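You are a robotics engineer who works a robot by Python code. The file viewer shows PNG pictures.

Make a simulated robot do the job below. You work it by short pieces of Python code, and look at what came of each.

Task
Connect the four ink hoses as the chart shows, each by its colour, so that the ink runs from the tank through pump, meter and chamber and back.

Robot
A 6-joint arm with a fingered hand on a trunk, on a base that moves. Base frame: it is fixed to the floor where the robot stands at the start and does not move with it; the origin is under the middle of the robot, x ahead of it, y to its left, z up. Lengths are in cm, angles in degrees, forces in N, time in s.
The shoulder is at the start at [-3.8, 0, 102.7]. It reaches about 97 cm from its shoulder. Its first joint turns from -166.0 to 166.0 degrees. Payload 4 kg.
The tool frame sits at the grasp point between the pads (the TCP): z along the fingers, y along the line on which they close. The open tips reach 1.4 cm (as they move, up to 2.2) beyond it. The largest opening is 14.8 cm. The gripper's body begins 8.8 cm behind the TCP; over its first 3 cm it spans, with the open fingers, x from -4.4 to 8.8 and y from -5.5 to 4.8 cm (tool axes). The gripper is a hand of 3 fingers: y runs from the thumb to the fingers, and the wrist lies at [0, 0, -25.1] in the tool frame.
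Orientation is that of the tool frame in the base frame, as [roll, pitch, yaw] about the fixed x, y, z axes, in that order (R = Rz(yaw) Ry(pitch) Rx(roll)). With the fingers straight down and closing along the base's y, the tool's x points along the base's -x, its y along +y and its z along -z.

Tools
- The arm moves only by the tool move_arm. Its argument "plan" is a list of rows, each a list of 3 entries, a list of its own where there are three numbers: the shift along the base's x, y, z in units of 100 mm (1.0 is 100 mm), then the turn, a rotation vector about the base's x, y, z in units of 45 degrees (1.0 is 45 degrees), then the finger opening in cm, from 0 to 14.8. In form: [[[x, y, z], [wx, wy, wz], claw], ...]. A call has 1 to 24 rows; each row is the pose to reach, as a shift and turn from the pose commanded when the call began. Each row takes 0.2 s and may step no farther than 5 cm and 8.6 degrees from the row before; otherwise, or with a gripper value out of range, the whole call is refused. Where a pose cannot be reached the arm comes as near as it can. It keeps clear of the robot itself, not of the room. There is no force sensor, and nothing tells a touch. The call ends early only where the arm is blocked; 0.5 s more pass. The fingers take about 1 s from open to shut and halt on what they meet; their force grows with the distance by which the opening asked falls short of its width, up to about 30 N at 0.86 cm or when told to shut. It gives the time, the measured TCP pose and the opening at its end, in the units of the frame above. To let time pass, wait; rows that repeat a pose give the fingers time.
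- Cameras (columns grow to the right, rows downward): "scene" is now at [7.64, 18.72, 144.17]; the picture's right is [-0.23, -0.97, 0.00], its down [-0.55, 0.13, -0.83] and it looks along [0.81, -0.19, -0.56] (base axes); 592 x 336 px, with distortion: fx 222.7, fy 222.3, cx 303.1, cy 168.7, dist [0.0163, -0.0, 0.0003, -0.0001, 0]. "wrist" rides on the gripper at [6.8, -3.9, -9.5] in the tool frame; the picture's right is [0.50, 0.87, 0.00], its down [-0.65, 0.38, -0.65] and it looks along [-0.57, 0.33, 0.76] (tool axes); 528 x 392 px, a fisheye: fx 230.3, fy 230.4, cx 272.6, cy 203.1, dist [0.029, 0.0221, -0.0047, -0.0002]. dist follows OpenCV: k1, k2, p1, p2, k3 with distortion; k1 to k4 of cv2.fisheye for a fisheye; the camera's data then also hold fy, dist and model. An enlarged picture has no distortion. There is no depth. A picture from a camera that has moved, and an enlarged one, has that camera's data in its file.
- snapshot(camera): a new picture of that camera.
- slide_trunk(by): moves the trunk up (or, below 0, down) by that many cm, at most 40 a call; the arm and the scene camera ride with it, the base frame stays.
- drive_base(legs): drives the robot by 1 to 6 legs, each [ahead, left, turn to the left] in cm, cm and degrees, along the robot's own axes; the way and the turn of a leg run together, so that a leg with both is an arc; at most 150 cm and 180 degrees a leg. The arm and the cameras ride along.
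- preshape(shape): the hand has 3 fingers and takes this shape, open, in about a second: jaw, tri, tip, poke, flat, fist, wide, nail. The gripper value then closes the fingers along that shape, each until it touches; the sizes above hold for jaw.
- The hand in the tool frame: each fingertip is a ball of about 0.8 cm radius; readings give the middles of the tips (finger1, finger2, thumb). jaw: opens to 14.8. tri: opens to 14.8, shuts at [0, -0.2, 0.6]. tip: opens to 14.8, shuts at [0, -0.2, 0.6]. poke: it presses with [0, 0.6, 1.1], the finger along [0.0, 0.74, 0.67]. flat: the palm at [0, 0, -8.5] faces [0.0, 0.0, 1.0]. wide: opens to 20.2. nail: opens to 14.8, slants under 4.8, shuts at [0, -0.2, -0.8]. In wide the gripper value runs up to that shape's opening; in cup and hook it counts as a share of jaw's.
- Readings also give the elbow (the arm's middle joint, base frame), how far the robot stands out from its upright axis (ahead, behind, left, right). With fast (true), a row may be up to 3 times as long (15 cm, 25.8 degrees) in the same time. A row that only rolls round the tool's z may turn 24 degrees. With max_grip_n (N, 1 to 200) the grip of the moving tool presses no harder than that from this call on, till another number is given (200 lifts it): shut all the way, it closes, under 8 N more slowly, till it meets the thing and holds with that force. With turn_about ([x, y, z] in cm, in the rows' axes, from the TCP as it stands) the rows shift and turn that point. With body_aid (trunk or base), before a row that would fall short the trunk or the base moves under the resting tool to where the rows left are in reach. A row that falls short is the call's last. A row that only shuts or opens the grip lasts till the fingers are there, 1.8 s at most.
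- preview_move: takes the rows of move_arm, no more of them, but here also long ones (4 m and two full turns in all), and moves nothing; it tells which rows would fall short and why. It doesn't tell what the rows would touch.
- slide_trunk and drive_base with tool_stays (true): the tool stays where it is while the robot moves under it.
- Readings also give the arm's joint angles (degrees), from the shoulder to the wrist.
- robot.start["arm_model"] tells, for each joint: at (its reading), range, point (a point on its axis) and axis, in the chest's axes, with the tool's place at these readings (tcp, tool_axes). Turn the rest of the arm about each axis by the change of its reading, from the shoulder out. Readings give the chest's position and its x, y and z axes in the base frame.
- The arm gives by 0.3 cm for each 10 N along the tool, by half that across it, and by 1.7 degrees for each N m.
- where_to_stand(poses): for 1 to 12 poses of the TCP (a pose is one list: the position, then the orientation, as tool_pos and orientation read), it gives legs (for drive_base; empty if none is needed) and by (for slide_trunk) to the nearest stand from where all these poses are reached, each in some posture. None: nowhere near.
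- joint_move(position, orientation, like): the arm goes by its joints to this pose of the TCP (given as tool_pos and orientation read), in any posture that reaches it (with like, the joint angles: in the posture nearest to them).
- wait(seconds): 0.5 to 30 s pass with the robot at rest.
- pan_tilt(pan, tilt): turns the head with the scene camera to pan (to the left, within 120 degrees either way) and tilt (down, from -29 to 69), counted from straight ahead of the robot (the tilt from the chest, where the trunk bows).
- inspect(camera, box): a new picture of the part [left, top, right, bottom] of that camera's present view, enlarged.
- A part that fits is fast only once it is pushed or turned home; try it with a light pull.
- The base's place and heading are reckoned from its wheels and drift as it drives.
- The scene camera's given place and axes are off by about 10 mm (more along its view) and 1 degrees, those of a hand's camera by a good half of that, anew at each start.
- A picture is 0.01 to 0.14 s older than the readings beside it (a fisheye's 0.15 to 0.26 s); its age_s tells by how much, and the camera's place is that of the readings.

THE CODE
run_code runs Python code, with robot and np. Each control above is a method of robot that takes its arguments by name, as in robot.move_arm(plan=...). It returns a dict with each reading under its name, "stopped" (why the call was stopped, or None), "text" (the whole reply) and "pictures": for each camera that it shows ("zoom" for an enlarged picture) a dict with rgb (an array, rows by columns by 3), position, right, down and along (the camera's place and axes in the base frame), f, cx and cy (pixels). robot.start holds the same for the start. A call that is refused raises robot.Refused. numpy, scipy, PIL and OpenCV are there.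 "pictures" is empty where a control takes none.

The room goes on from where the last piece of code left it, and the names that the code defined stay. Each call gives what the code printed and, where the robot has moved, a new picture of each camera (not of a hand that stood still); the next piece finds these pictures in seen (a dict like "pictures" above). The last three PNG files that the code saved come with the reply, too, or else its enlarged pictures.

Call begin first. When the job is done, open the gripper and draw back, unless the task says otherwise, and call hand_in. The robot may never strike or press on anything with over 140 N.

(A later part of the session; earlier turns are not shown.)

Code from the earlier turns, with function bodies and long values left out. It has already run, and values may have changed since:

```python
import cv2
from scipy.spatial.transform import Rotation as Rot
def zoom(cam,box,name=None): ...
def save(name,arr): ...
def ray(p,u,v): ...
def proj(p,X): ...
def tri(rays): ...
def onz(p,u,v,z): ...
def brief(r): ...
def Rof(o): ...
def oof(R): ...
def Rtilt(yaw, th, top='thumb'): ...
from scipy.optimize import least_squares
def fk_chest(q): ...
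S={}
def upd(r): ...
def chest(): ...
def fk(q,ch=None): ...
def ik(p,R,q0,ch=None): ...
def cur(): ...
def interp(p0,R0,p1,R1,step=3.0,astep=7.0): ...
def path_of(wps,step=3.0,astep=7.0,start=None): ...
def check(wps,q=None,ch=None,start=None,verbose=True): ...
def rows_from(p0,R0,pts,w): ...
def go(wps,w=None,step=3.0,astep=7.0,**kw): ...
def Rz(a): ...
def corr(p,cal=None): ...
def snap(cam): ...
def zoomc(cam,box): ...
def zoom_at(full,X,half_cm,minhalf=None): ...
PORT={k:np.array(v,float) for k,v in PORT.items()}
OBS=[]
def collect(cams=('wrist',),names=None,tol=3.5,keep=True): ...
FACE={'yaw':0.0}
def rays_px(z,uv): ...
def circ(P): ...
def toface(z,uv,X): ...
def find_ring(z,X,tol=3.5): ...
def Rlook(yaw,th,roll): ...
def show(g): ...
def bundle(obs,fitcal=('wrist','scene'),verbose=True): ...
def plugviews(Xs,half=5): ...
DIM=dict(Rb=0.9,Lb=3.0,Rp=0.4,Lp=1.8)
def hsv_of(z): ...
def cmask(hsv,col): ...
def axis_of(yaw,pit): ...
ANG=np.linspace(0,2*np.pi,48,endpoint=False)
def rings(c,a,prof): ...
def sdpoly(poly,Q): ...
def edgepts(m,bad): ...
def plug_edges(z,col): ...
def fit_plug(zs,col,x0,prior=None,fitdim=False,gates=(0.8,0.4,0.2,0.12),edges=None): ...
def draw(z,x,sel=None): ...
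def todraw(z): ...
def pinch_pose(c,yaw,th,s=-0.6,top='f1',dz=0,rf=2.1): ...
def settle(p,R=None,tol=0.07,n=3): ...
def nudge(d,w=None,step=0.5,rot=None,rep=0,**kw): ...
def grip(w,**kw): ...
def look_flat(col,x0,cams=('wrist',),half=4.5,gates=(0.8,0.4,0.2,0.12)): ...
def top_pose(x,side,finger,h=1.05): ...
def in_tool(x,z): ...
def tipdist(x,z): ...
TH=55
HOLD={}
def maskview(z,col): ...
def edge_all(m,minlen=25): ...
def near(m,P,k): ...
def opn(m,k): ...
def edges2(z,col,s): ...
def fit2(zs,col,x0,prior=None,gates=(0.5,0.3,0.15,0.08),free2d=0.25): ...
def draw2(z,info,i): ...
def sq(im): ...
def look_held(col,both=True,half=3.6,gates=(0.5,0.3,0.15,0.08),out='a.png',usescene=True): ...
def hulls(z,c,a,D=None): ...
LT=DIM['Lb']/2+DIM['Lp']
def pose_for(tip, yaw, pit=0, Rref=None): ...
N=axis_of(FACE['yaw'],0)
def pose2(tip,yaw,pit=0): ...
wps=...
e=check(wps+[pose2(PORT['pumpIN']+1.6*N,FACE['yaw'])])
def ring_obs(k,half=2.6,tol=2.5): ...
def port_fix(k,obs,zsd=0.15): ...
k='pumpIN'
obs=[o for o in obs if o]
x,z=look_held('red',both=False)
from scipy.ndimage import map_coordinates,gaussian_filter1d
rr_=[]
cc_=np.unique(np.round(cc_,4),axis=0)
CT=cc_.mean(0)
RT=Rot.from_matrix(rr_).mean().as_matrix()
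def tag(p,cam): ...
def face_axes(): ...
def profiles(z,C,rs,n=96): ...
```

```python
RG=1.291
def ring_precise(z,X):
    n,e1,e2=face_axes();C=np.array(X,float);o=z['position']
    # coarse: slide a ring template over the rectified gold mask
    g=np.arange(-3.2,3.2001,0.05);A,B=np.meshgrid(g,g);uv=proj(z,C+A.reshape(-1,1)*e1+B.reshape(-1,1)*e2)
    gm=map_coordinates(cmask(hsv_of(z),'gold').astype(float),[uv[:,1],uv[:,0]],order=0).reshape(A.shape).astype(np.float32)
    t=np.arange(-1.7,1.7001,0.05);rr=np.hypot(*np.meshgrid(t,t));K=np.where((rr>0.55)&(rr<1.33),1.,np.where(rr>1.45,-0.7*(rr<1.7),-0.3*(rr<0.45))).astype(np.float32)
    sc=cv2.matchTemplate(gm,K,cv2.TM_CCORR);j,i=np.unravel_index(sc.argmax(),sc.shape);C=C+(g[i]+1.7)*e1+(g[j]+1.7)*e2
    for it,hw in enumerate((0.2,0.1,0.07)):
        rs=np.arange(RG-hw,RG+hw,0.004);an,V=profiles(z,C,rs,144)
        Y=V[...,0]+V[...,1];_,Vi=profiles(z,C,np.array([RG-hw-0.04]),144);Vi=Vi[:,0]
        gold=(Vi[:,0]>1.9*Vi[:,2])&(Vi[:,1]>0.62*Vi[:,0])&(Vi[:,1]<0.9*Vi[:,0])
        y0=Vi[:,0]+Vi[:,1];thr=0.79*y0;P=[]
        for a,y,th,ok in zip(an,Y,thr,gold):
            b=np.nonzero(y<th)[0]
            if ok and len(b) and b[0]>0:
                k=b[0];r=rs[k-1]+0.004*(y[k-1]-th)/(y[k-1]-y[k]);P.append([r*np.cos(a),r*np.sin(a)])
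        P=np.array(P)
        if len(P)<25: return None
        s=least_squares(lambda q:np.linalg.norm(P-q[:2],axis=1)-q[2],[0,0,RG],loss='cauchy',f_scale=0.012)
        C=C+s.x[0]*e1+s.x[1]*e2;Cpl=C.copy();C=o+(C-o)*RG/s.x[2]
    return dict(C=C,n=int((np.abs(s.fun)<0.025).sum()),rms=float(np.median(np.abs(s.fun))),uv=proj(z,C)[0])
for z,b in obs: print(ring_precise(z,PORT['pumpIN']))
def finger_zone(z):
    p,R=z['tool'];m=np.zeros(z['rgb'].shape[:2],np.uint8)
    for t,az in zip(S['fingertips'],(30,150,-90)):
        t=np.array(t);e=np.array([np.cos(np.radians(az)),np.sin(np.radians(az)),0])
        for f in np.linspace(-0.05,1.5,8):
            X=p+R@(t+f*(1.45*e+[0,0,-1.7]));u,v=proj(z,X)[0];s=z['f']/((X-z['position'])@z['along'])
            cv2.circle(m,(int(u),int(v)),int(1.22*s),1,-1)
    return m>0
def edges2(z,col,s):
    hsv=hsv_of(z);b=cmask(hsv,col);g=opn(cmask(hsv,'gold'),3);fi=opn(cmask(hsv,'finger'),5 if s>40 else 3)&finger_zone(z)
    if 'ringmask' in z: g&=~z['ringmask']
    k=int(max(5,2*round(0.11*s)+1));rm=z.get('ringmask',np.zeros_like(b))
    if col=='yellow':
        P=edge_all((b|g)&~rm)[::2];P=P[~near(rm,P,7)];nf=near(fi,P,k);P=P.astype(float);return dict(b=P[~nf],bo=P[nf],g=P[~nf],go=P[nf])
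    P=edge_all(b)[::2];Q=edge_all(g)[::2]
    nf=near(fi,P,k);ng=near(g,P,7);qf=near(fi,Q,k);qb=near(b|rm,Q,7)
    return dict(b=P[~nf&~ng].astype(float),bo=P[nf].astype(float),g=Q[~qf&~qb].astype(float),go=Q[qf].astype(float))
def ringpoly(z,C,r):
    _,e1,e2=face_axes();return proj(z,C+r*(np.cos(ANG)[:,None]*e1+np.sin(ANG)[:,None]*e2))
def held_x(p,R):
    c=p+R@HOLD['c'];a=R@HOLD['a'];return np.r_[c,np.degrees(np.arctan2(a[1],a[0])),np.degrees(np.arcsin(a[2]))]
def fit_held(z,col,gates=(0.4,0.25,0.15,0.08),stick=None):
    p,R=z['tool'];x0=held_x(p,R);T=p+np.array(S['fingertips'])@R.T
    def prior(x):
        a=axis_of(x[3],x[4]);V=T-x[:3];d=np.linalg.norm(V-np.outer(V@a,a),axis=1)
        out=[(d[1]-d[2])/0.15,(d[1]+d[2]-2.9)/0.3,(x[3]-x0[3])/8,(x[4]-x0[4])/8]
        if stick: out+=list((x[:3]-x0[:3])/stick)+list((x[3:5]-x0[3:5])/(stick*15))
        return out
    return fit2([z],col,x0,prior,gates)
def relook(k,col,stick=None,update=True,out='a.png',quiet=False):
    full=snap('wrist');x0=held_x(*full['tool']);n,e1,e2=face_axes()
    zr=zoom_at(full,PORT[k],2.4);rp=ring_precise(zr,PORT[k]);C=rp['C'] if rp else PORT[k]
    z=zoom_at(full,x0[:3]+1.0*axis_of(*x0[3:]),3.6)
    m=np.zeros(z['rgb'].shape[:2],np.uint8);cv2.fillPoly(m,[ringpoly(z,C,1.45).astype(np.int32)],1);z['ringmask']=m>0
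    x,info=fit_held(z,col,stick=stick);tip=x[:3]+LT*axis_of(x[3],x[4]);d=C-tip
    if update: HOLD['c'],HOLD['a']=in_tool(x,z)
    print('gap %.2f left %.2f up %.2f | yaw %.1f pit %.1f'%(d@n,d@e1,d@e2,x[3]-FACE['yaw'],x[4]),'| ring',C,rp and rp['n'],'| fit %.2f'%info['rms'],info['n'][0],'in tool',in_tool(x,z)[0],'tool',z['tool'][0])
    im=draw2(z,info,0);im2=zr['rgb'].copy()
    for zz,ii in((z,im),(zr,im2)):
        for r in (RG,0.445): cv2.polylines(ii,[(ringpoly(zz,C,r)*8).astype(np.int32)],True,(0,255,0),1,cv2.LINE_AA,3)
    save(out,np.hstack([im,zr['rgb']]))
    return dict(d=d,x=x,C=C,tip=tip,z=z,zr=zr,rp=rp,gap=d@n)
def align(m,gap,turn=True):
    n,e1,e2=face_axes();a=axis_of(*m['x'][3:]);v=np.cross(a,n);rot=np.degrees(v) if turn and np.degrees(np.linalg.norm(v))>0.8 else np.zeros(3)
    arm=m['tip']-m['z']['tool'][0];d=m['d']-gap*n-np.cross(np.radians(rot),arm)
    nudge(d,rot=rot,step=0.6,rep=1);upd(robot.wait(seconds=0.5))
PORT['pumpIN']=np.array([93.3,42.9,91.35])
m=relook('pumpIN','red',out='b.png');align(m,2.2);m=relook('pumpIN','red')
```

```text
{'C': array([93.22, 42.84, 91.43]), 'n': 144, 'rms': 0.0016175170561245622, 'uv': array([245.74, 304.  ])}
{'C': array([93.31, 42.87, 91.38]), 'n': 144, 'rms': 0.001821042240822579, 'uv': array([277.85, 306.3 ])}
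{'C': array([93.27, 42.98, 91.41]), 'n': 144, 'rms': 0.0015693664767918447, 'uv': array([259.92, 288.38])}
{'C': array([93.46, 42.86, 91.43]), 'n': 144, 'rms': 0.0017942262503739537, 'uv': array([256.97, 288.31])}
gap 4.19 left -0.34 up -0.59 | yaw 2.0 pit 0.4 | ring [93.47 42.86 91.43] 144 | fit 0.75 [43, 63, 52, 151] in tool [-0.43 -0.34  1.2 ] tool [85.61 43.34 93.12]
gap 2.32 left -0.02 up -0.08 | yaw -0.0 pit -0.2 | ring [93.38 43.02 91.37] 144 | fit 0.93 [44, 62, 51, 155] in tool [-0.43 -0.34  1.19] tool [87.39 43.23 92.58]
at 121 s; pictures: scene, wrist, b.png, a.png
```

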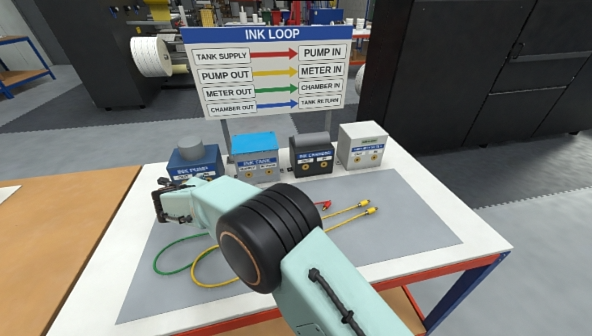

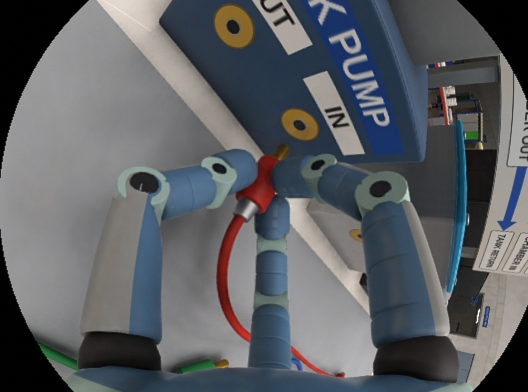

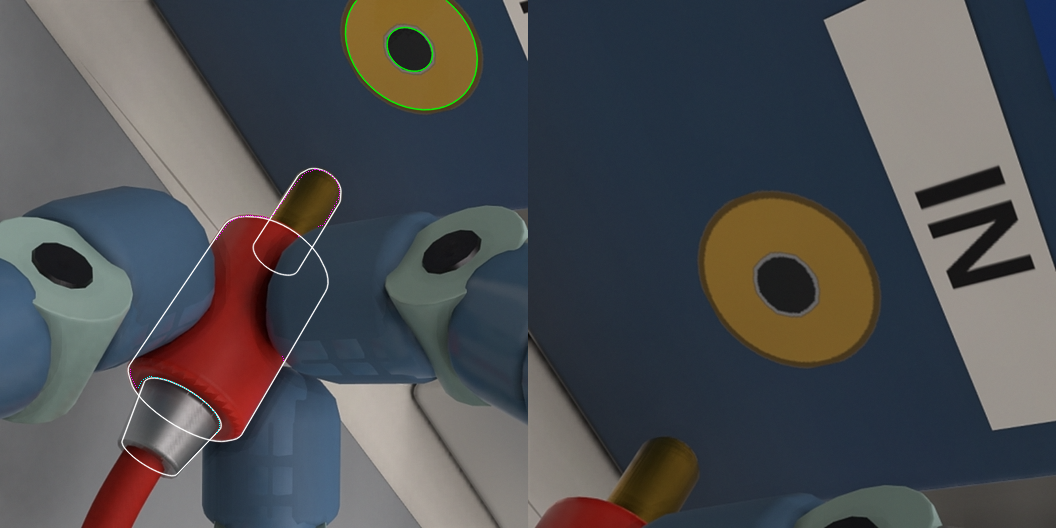

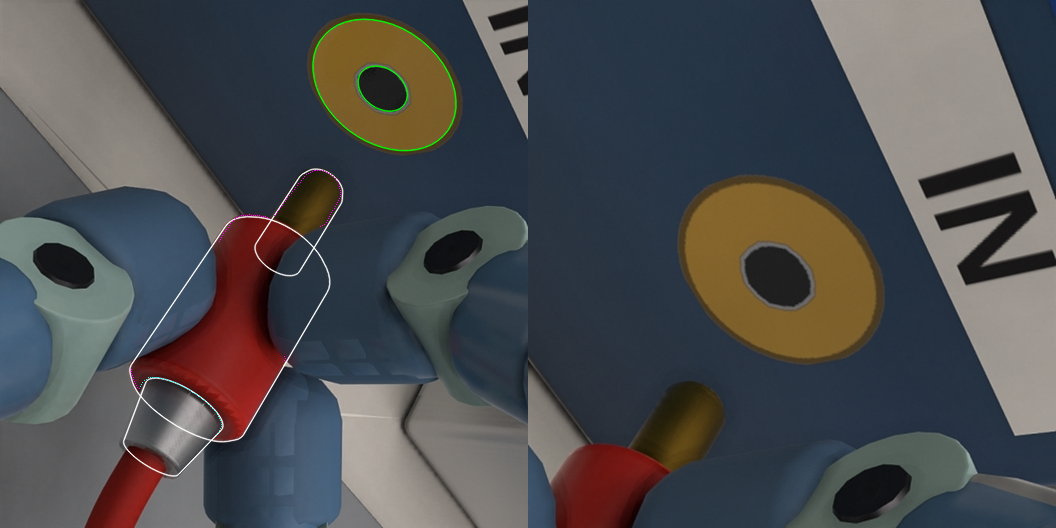

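```python
align(m,0.8);m=relook('pumpIN','red',stick=0.1,out='b.png')
align(m,0.25,turn=False);m=relook('pumpIN','red',stick=0.05,out='c.png',update=False)
nudge(0.55*N,step=0.2,rep=1);upd(robot.wait(seconds=0.5));m=relook('pumpIN','red',stick=0.1,update=False);brief(S)
```

```text
gap 0.76 left -0.11 up 0.00 | yaw 0.5 pit 0.5 | ring [93.42 42.92 91.41] 128 | fit 0.81 [35, 26, 51, 165] in tool [-0.4  -0.34  1.17] tool [88.99 43.11 92.47]
gap 0.16 left 0.01 up 0.01 | yaw 0.2 pit 0.7 | ring [93.37 42.96 91.35] 96 | fit 0.86 [41, 5, 51, 161] in tool [-0.41 -0.39  1.2 ] tool [89.54 42.99 92.43]
gap -0.31 left 0.01 up -0.03 | yaw 0.4 pit 0.5 | ring [93.32 42.86 91.31] 88 | fit 0.69 [54, 0, 51, 162] in tool [-0.44 -0.39  1.23] tool [89.95 42.88 92.48]
{'stopped': None, 'time_s': 125.1, 'tool_pos': [90.07, 42.95, 92.67], 'orientation': [144.1, -46.0, 39.5], 'width': 2.19, 'fingertips': [[0.77, 0.51, 0.22], [-1.44, 0.78, 0.55], [0.01, -1.65, 0.53]], 'joint angles': [-34.5, 50.2, 0.0, 57.2, -73.6, 37.5, 149.5]}
at 125 s; pictures: scene, wrist, b.png, c.png, a.png
```

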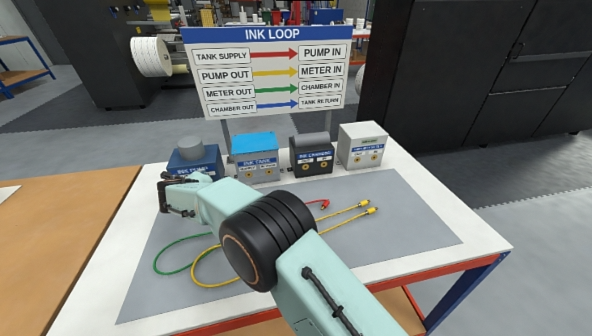

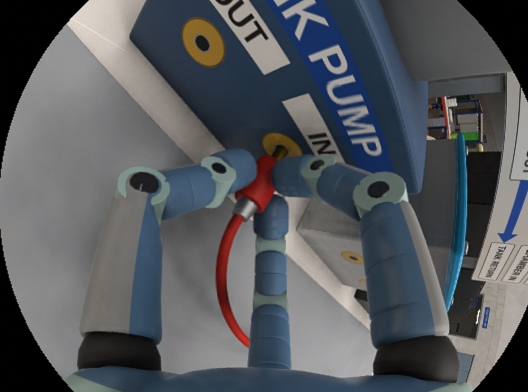

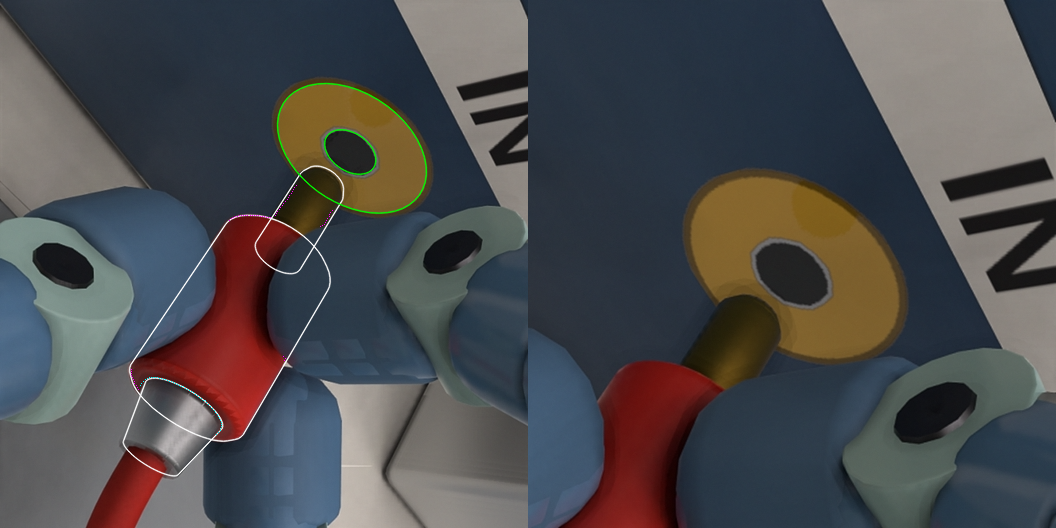

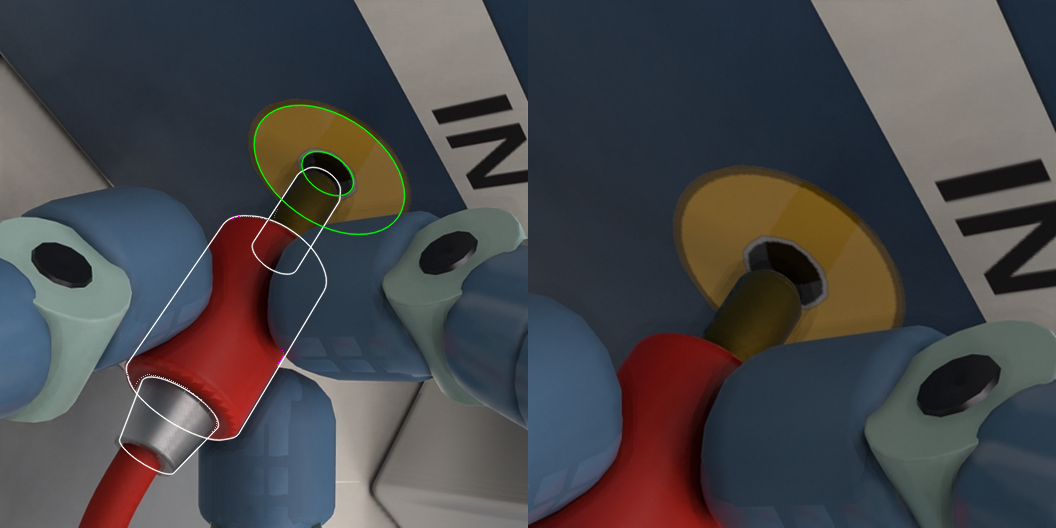

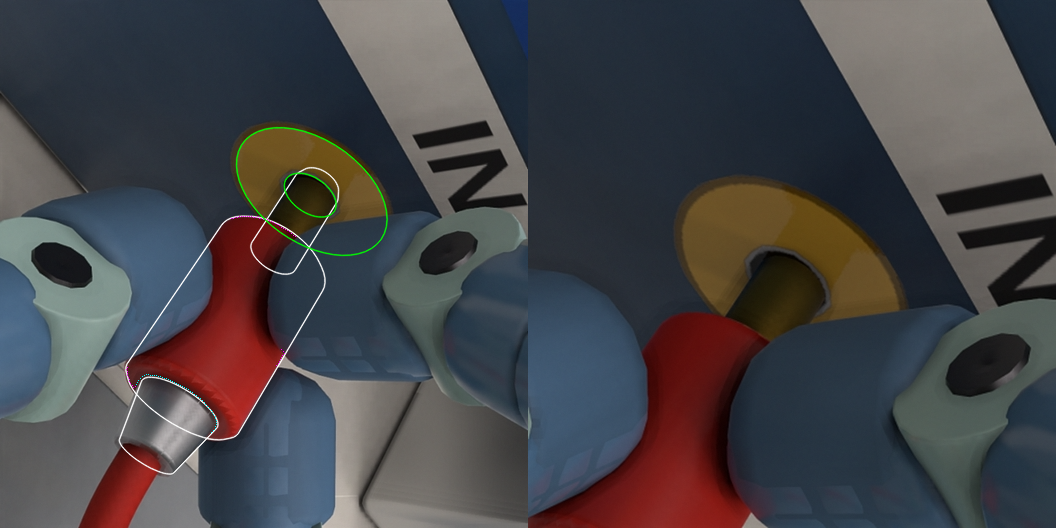

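```python
nudge(0.7*N,step=0.2,rep=1);upd(robot.wait(seconds=0.5));m=relook('pumpIN','red',stick=0.2,update=False,out='b.png');brief(S)
nudge(0.6*N,step=0.2,rep=1);upd(robot.wait(seconds=0.5));m=relook('pumpIN','red',stick=0.2,update=False);brief(S)
```

```text
gap -0.68 left 0.00 up 0.01 | yaw -0.6 pit -0.3 | ring [93.37 42.94 91.31] 75 | fit 0.69 [48, 0, 53, 176] in tool [-0.54 -0.46  1.17] tool [90.48 42.98 92.55]
{'stopped': None, 'time_s': 127.1, 'tool_pos': [90.58, 42.91, 92.57], 'orientation': [144.1, -45.9, 39.5], 'width': 2.22, 'fingertips': [[0.61, 0.37, 0.1], [-1.32, 0.78, 0.42], [-0.03, -1.75, 0.39]], 'joint angles': [-34.2, 51.0, 0.0, 55.3, -72.3, 37.6, 147.8]}
gap -1.05 left 0.02 up 0.01 | yaw -0.9 pit -0.3 | ring [93.28 42.97 91.39] 65 | fit 0.70 [50, 0, 53, 173] in tool [-0.57 -0.47  1.16] tool [90.79 43.01 92.64]
{'stopped': None, 'time_s': 128.4, 'tool_pos': [90.92, 43.04, 92.6], 'orientation': [144.2, -45.7, 39.4], 'width': 2.21, 'fingertips': [[0.59, 0.29, 0.02], [-1.32, 0.78, 0.42], [-0.03, -1.75, 0.39]], 'joint angles': [-34.1, 51.9, 0.0, 53.5, -70.9, 37.8, 146.1]}
at 128 s; pictures: scene, wrist, b.png, a.png
```

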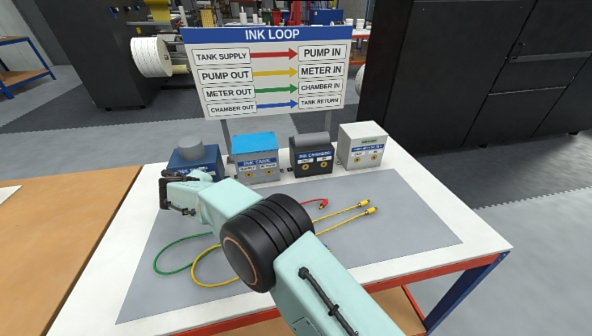

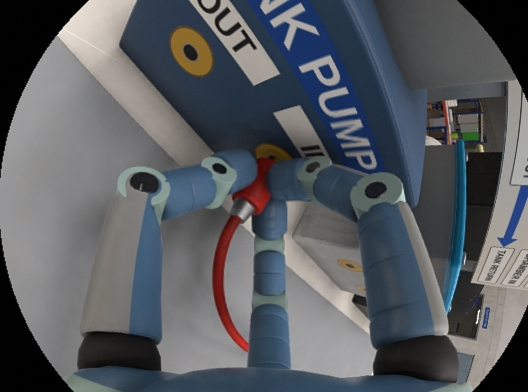

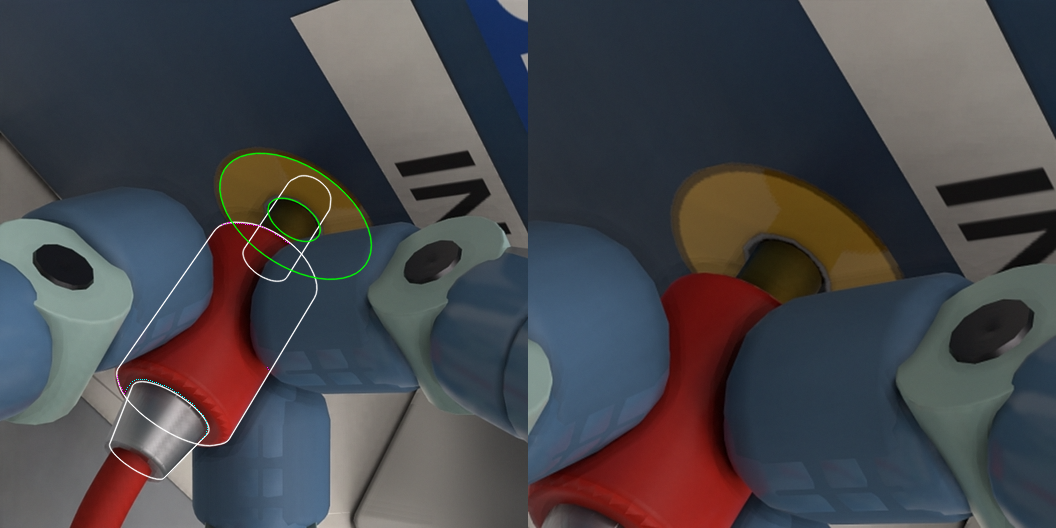

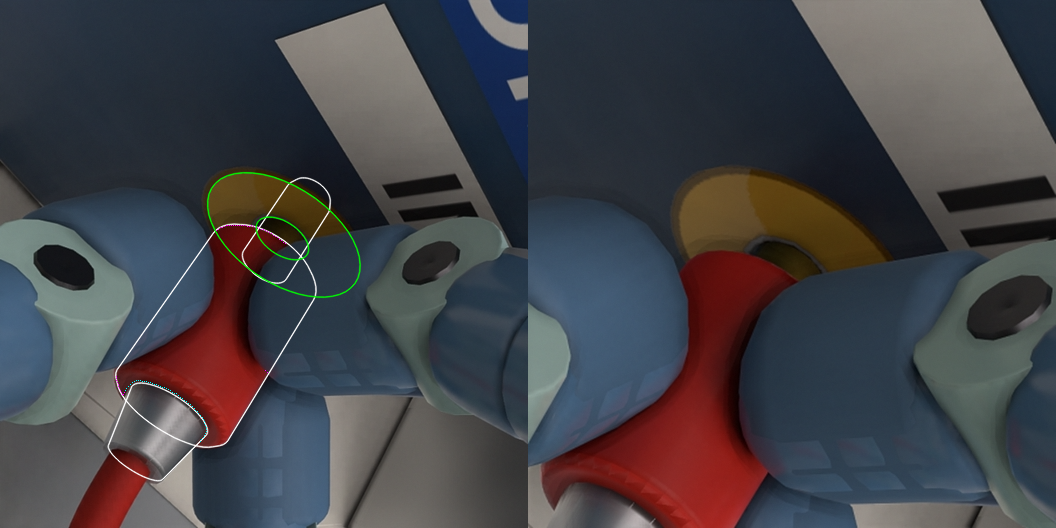

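```python
nudge(0.5*N,step=0.2,rep=1);upd(robot.wait(seconds=0.5));m=relook('pumpIN','red',stick=0.2,update=True,out='b.png');brief(S)
g0=m['gap']
if g0<-1.2 and g0>-1.55:
    nudge(0.35*N,step=0.2,rep=1);upd(robot.wait(seconds=0.5));m=relook('pumpIN','red',stick=0.2,update=True);brief(S)
```

```text
gap -1.16 left -0.00 up -0.07 | yaw -0.4 pit 0.5 | ring [93.46 42.93 91.22] 55 | fit 0.86 [47, 0, 51, 167] in tool [-0.67 -0.5   1.06] tool [91.23 42.96 92.56]
{'stopped': None, 'time_s': 129.9, 'tool_pos': [91.29, 42.84, 92.67], 'orientation': [144.2, -45.7, 39.4], 'width': 2.27, 'fingertips': [[0.49, 0.29, 0.04], [-1.4, 0.71, 0.42], [0.05, -1.55, 0.33]], 'joint angles': [-33.8, 52.6, 0.0, 52.1, -69.9, 37.8, 144.7]}
at 130 s; pictures: scene, wrist, b.png
```

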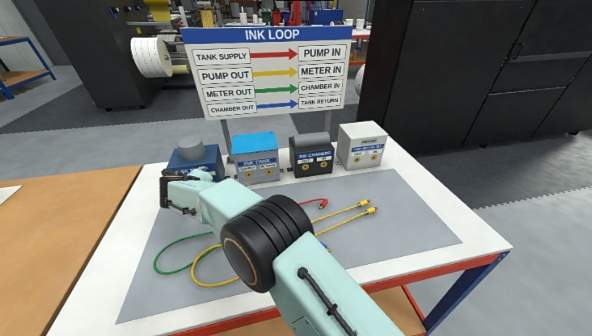

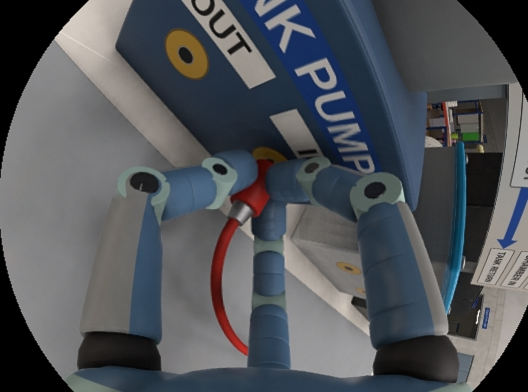

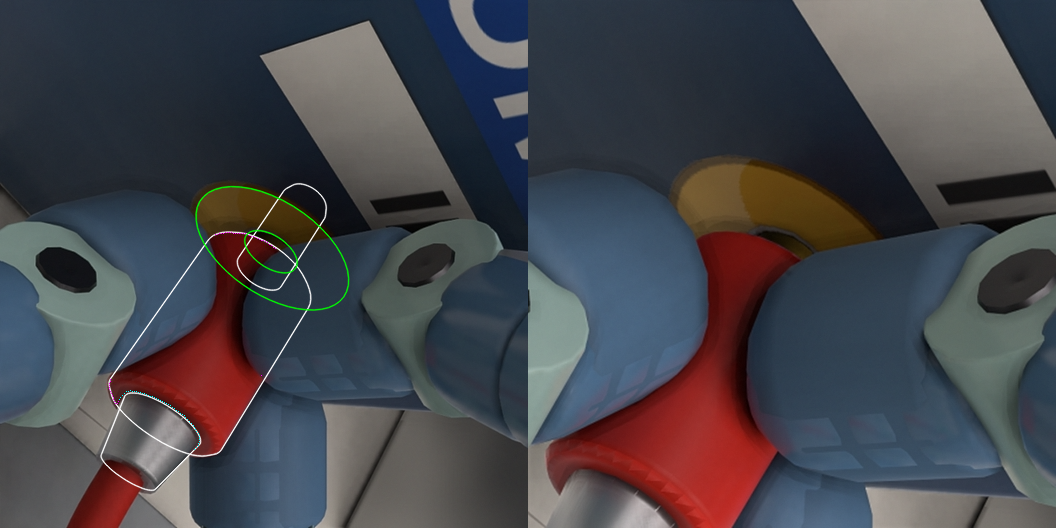

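```python
grip(1.0,max_grip_n=30);upd(robot.wait(seconds=0.5));m=relook('pumpIN','red',stick=0.2,out='b.png');brief(S)
nudge(0.4*N,step=0.2,rep=1);upd(robot.wait(seconds=0.5));m=relook('pumpIN','red',stick=0.2);brief(S)
```

```text
gap -1.35 left -0.15 up 0.41 | yaw 3.3 pit -0.5 | ring [93.3  42.9  91.35] None | fit 2.23 [104, 0, 7, 78] in tool [-1.32 -0.69  1.  ] tool [91.69 42.99 92.76]
{'stopped': None, 'time_s': 131.5, 'tool_pos': [91.83, 43.0, 92.92], 'orientation': [144.1, -46.1, 39.4], 'width': 1.52, 'fingertips': [[0.4, 0.1, 0.22], [-0.55, 0.99, 0.47], [0.04, -1.37, 0.43]], 'joint angles': [-33.7, 53.0, 0.0, 50.9, -69.5, 37.9, 144.1]}
gap -1.33 left -0.16 up 0.06 | yaw 3.9 pit 3.5 | ring [93.3  42.9  91.35] None | fit 1.27 [79, 3, 44, 53] in tool [-1.5  -0.68  0.75] tool [91.97 43.04 92.88]
{'stopped': None, 'time_s': 132.9, 'tool_pos': [92.13, 43.0, 92.99], 'orientation': [144.0, -46.1, 39.6], 'width': 1.14, 'fingertips': [[0.4, -0.13, 0.25], [-0.42, 0.74, 0.31], [0.02, -1.18, 0.32]], 'joint angles': [-33.6, 53.6, 0.0, 49.7, -68.7, 37.9, 143.0]}
at 133 s; pictures: scene, wrist, b.png, a.png
```

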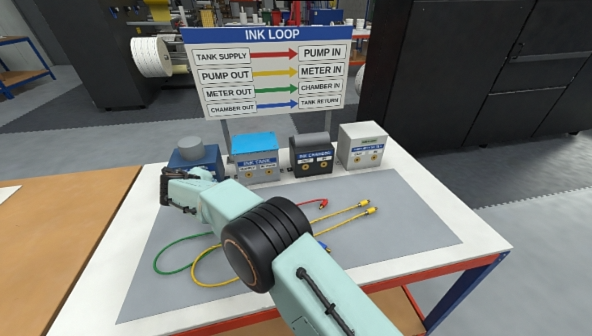

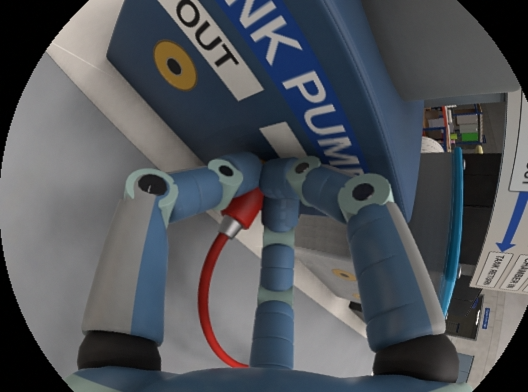

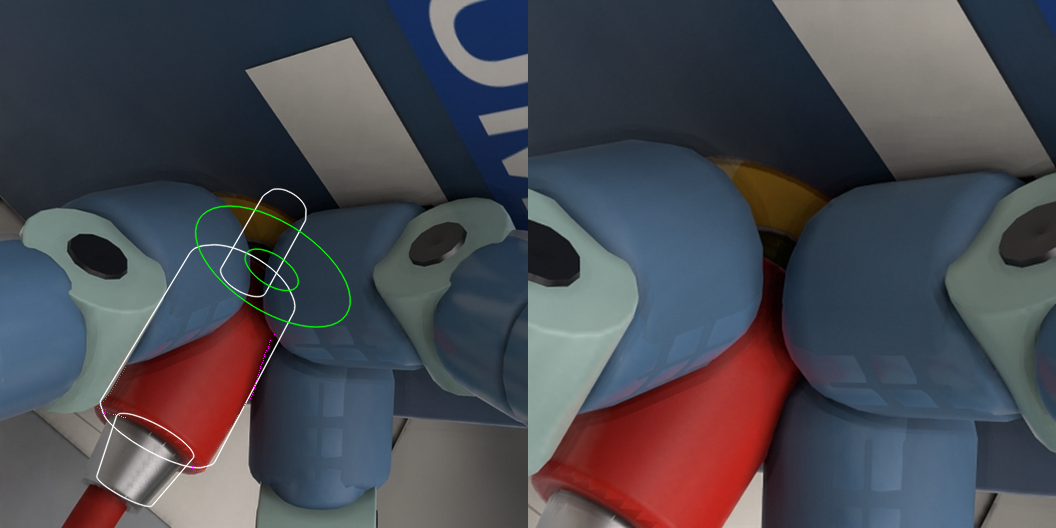

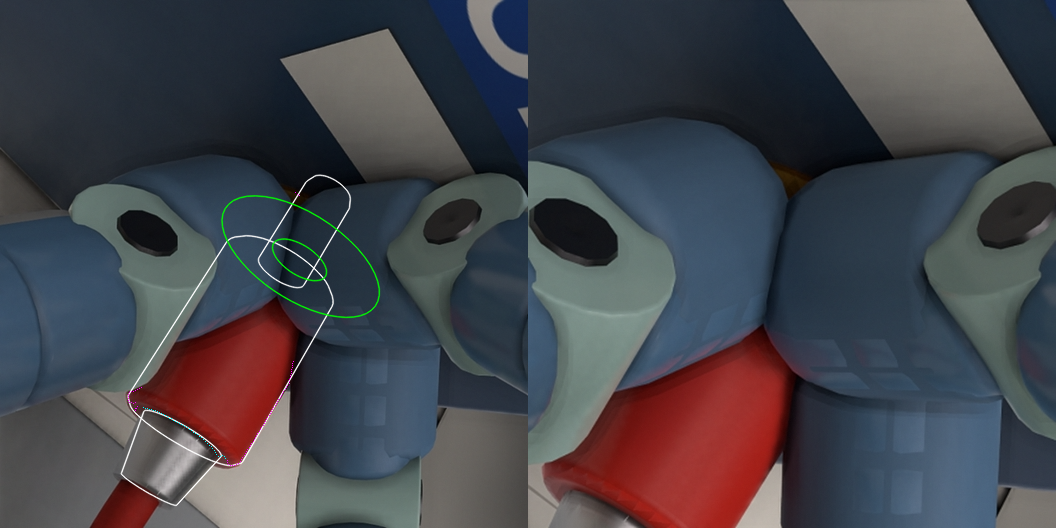

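```python
nudge(-0.3*N+[0,0,0.5],w=1.6,step=0.25,max_grip_n=15)
nudge(-1.0*N+[0,0,0.3],w=3.2,step=0.3,rep=1)
nudge(-2.5*N+[0,0,1.0],w=4.5,step=0.8,rep=1);upd(robot.wait(seconds=0.5));brief(S)
def seat_look(k,col,out='a.png',depth0=1.3):
    full=snap('wrist');n,e1,e2=face_axes()
    z=zoom_at(full,PORT[k]-1.0*n,3.4);rp=ring_precise(z,PORT[k]);C=rp['C'] if rp else PORT[k]
    m=np.zeros(z['rgb'].shape[:2],np.uint8);cv2.fillPoly(m,[ringpoly(z,C,1.45).astype(np.int32)],1)
    if col!='yellow': z['ringmask']=m>0
    x0=np.r_[C-(LT-depth0)*n,FACE['yaw'],0]
    def prior(x):
        a=axis_of(x[3],x[4]);P=x[:3]+a*((C-x[:3])@n)/(a@n)
        return [(P-C)@e1/0.05,(P-C)@e2/0.05,(x[3]-x0[3])/4,x[4]/4]
    x,info=fit2([z],col,x0,prior,gates=(0.5,0.3,0.15,0.08))
    tip=x[:3]+LT*axis_of(x[3],x[4]);dep=(tip-C)@n
    print('%s depth %.2f yaw %.1f pit %.1f'%(k,dep,x[3]-FACE['yaw'],x[4]),'ring',C,rp and rp['n'],'fit %.2f'%info['rms'],info['n'][0])
    im=draw2(z,info,0)
    for r in (RG,0.445): cv2.polylines(im,[(ringpoly(z,C,r)*8).astype(np.int32)],True,(0,255,0),1,cv2.LINE_AA,3)
    save(out,np.hstack([im,z['rgb']]))
    return dict(C=C,x=x,z=z,dep=dep)
sl=seat_look('pumpIN','red')
```

```text
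{'stopped': None, 'time_s': 137.5, 'tool_pos': [88.41, 42.89, 94.24], 'orientation': [144.1, -45.9, 39.4], 'width': 4.41, 'fingertips': [[2.72, 1.47, 0.6], [-2.71, 1.47, 0.54], [0.12, -2.97, 0.63]], 'joint angles': [-35.5, 46.5, 0.0, 61.9, -74.9, 38.2, 151.5]}
pumpIN depth 1.15 yaw 1.2 pit 3.0 ring [93.34 42.98 91.41] 102 fit 0.54 [232, 0, 58, 9]
at 138 s; pictures: scene, wrist, a.png
```

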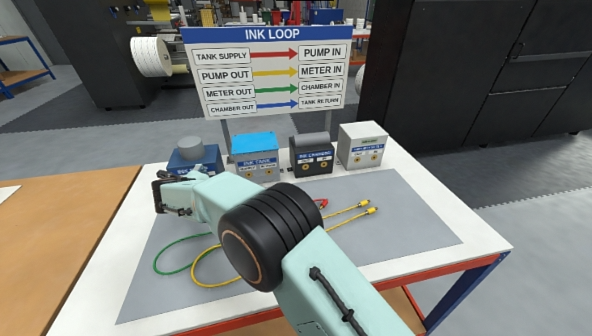

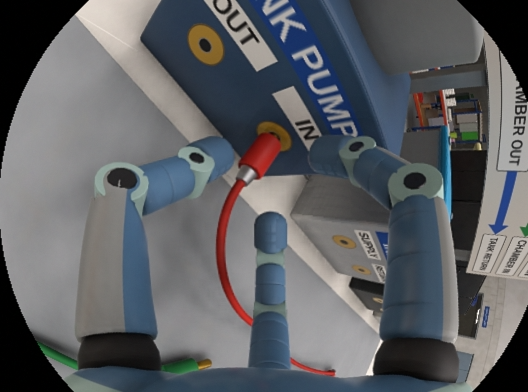

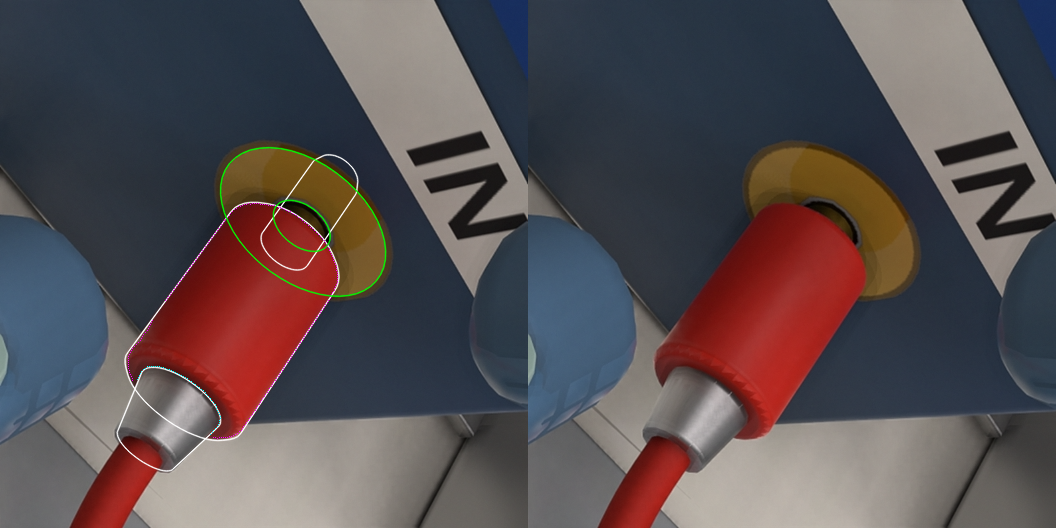

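```python
def push_pose(sl,back=0.95,th=None,dz=-0.05,rf=1.35):
    x=sl['x'];rear=x[:3]-DIM['Lb']/2*axis_of(x[3],x[4])
    return pinch_pose(rear,FACE['yaw'],th or TH,s=-back,rf=rf,dz=dz)
def camtool(): return snap('wrist')['tool']
def servo(p,R,frm=None,step=0.8,w=None):
    pc,Rc=frm or camtool();rv=np.degrees(Rot.from_matrix(R@Rc.T).as_rotvec())
    return nudge(p-pc,rot=rv if np.linalg.norm(rv)>0.7 else None,step=step,w=w,rep=1)
pp,RR=push_pose(sl);print(pp)
servo(pp+[0,0,0.2],RR,frm=sl['z']['tool'],w=3.0);nudge([0,0,-0.2],w=1.2,rep=2,max_grip_n=25);upd(robot.wait(seconds=0.5));brief(S)
sl2=seat_look('pumpIN','red',out='b.png',depth0=1.15);tipdist(sl2['x'],sl2['z'])
```

```text
[89.08 43.08 92.05]
{'stopped': None, 'time_s': 140.2, 'tool_pos': [89.2, 43.12, 92.18], 'orientation': [144.0, -45.4, 43.2], 'width': 1.46, 'fingertips': [[1.1, 0.54, 0.52], [-0.98, 0.68, 0.33], [0.04, -1.22, 0.36]], 'joint angles': [-34.1, 47.8, 0.0, 62.6, -77.1, 33.6, 151.5]}
pumpIN depth 1.12 yaw -0.7 pit 1.8 ring [93.35 42.92 91.54] 75 fit 0.48 [115, 0, 25, 101]
  f1 axial -1.18 radial 1.55  f2 axial -2.35 radial 1.23  th axial -2.39 radial 0.97 | plug in tool [0.64 0.26 2.39] [0.51 0.31 0.8 ]
at 140 s; pictures: scene, wrist, b.png
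```

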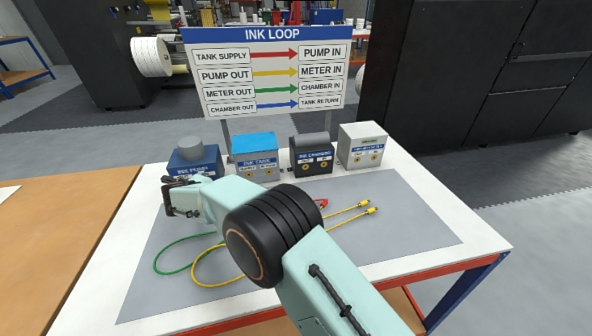

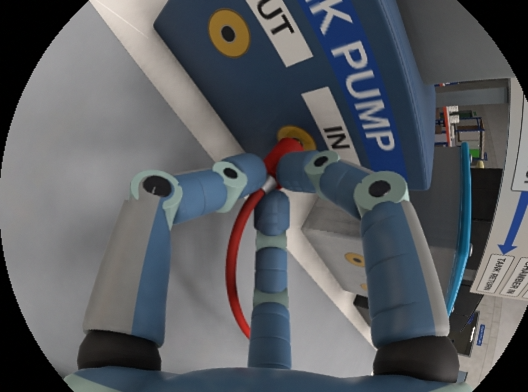

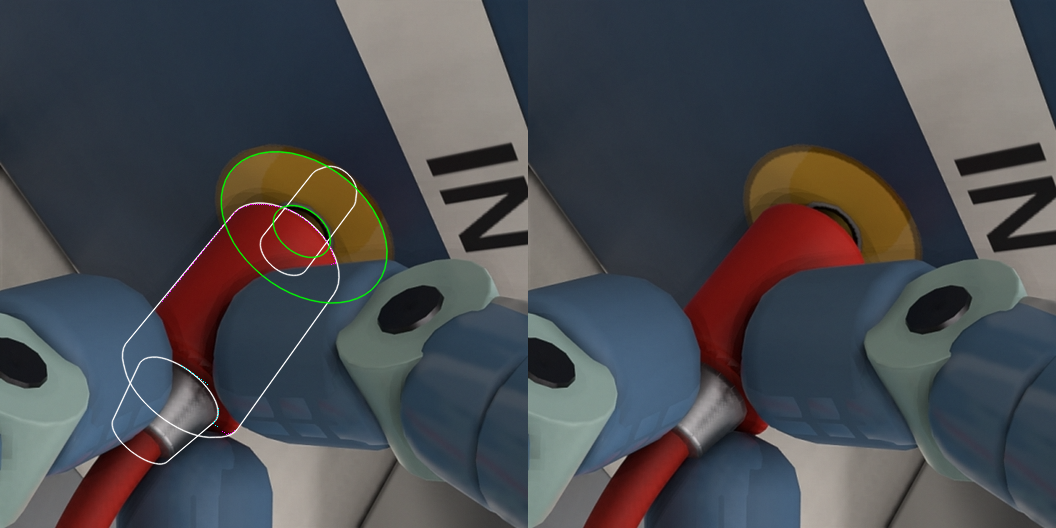

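```python
t0=sl2['z']['tool'][0].copy();tot=0;dep=sl2['dep']
for i,d in enumerate((0.7,0.5,0.5)):
    nudge(d*N,step=0.2,rep=1);upd(robot.wait(seconds=0.5));tot+=d
    s3=seat_look('pumpIN','red',out='abc'[i]+'.png',depth0=dep);dep=s3['dep'];tipdist(s3['x'],s3['z'])
    print('cmd',tot,'moved',s3['z']['tool'][0]-t0,S['fingertips'],S['width'])
    if dep>1.55: break
```

```text
pumpIN depth 1.10 yaw -1.5 pit 2.4 ring [93.41 43.   91.54] 73 fit 0.44 [91, 0, 21, 107]
  f1 axial -1.07 radial 1.62  f2 axial -2.06 radial 1.31  th axial -1.99 radial 0.93 | plug in tool [0.41 0.08 2.26] [0.51 0.33 0.79]
cmd 0.7 moved [0.33 0.07 0.16] [[0.86, 0.55, 0.43], [-1.25, 0.57, 0.53], [0.03, -1.22, 0.53]] 1.3
pumpIN depth 1.12 yaw -2.0 pit 2.8 ring [93.34 43.01 91.23] 71 fit 0.43 [84, 0, 20, 108]
  f1 axial -0.95 radial 1.67  f2 axial -1.99 radial 1.37  th axial -1.86 radial 0.88 | plug in tool [0.33 0.08 2.16] [0.51 0.34 0.79]
cmd 1.2 moved [ 0.39  0.13 -0.16] [[0.87, 0.58, 0.39], [-1.33, 0.61, 0.49], [-0.01, -1.17, 0.56]] 1.3
pumpIN depth 1.55 yaw -1.8 pit 2.1 ring [93.38 42.99 91.39] 62 fit 0.38 [80, 0, 19, 112]
  f1 axial -1.02 radial 1.61  f2 axial -1.94 radial 1.33  th axial -1.89 radial 1.07 | plug in tool [0.27 0.05 2.16] [0.51 0.33 0.8 ]
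cmd 1.7 moved [0.91 0.07 0.09] [[0.8, 0.46, 0.37], [-1.27, 0.62, 0.47], [0.04, -1.34, 0.51]] 1.33
at 146 s; pictures: scene, wrist, a.png, b.png, c.png
```

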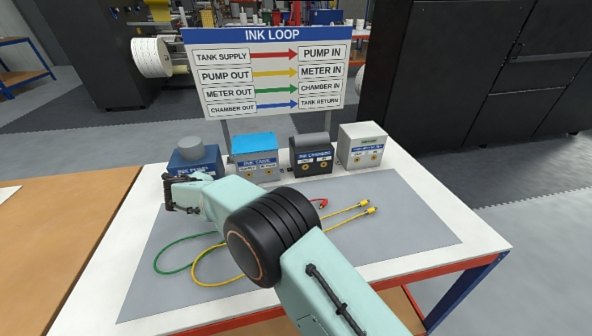

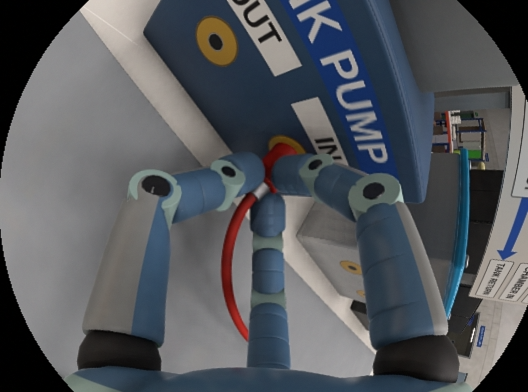

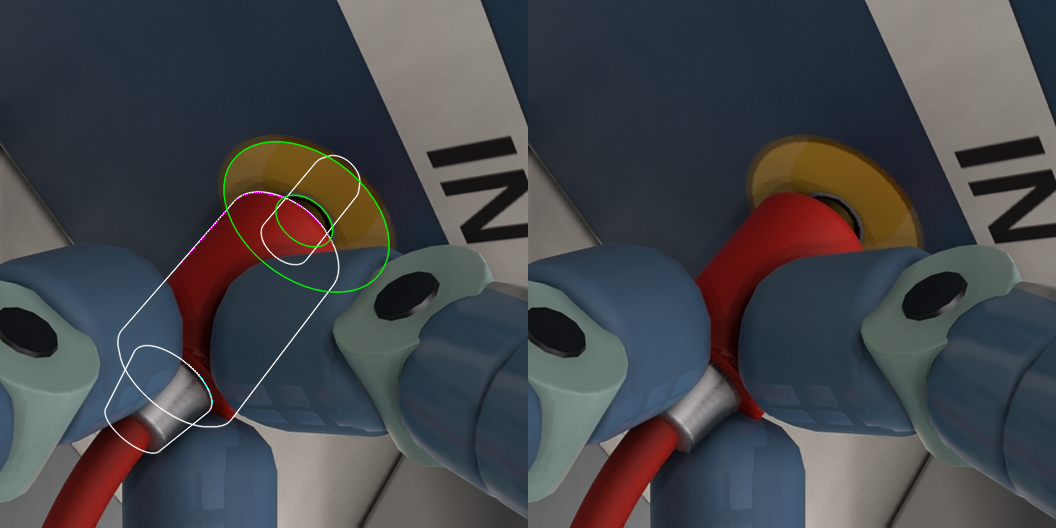

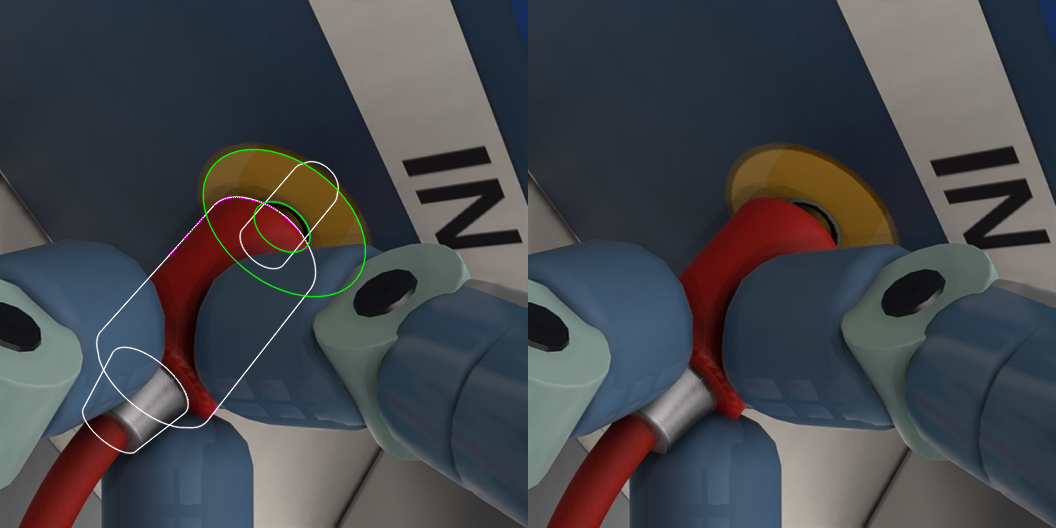

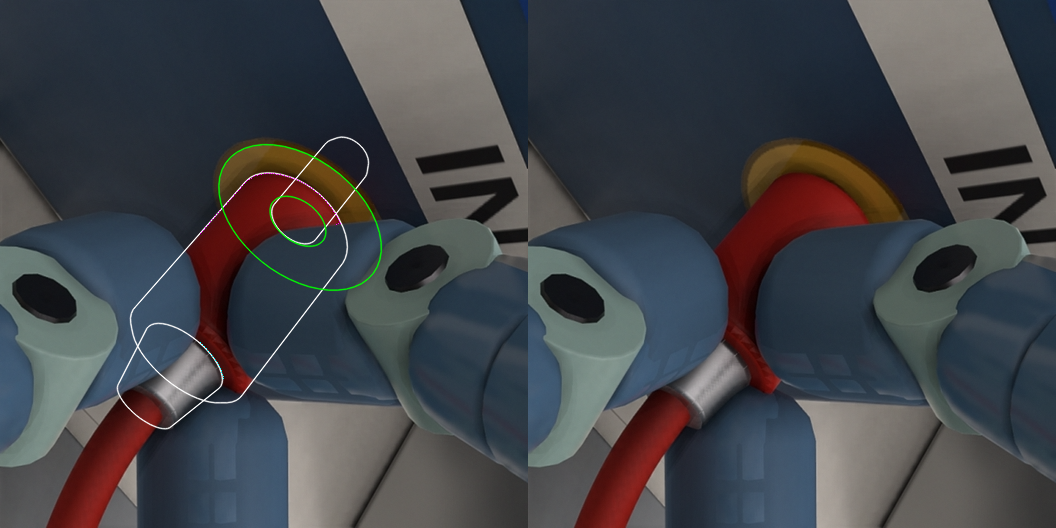

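```python
nudge(0.25*N,step=0.2,rep=1);upd(robot.wait(seconds=0.5));s3=seat_look('pumpIN','red',depth0=1.55)
nudge(-1.2*N,step=0.4);grip(3.4)
sl=seat_look('pumpIN','red',depth0=1.55,out='b.png')
pp,RR=pinch_pose(sl['x'][:3],FACE['yaw'],TH,s=-0.8,rf=1.67,dz=-0.1)
servo(pp,RR,frm=sl['z']['tool']);grip(1.0,max_grip_n=5);upd(robot.wait(seconds=0.5));brief(S)
nudge(-0.6*N,step=0.2,rep=1);upd(robot.wait(seconds=0.5));brief(S)
grip(3.4);nudge(-2.0*N+[0,0,1.0],step=0.8,rep=1);upd(robot.wait(seconds=0.5))
sl=seat_look('pumpIN','red',depth0=1.55)
```

```text
pumpIN depth 1.57 yaw -1.7 pit 1.8 ring [93.39 43.01 91.34] 61 fit 0.46 [78, 0, 20, 123]
pumpIN depth 1.61 yaw 0.3 pit 2.7 ring [93.3  42.98 91.43] 55 fit 0.52 [171, 0, 59, 64]
{'stopped': None, 'time_s': 152.3, 'tool_pos': [91.23, 42.9, 92.44], 'orientation': [144.2, -45.1, 43.0], 'width': 2.09, 'fingertips': [[0.96, 0.6, 0.37], [-1.35, 0.84, 0.45], [0.02, -1.65, 0.61]], 'joint angles': [-33.0, 50.6, 0.0, 56.0, -71.1, 33.7, 144.0]}
{'stopped': None, 'time_s': 154.0, 'tool_pos': [90.83, 42.82, 92.36], 'orientation': [144.1, -45.2, 43.2], 'width': 1.95, 'fingertips': [[0.87, 0.67, 0.29], [-1.31, 1.0, 0.53], [0.02, -1.65, 0.61]], 'joint angles': [-33.2, 50.1, 0.0, 57.3, -72.5, 33.6, 145.7]}
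pumpIN depth 1.60 yaw 0.2 pit 1.8 ring [93.32 43.03 91.45] 76 fit 0.46 [224, 0, 63, 12]
at 157 s; pictures: scene, wrist, b.png, a.png
```

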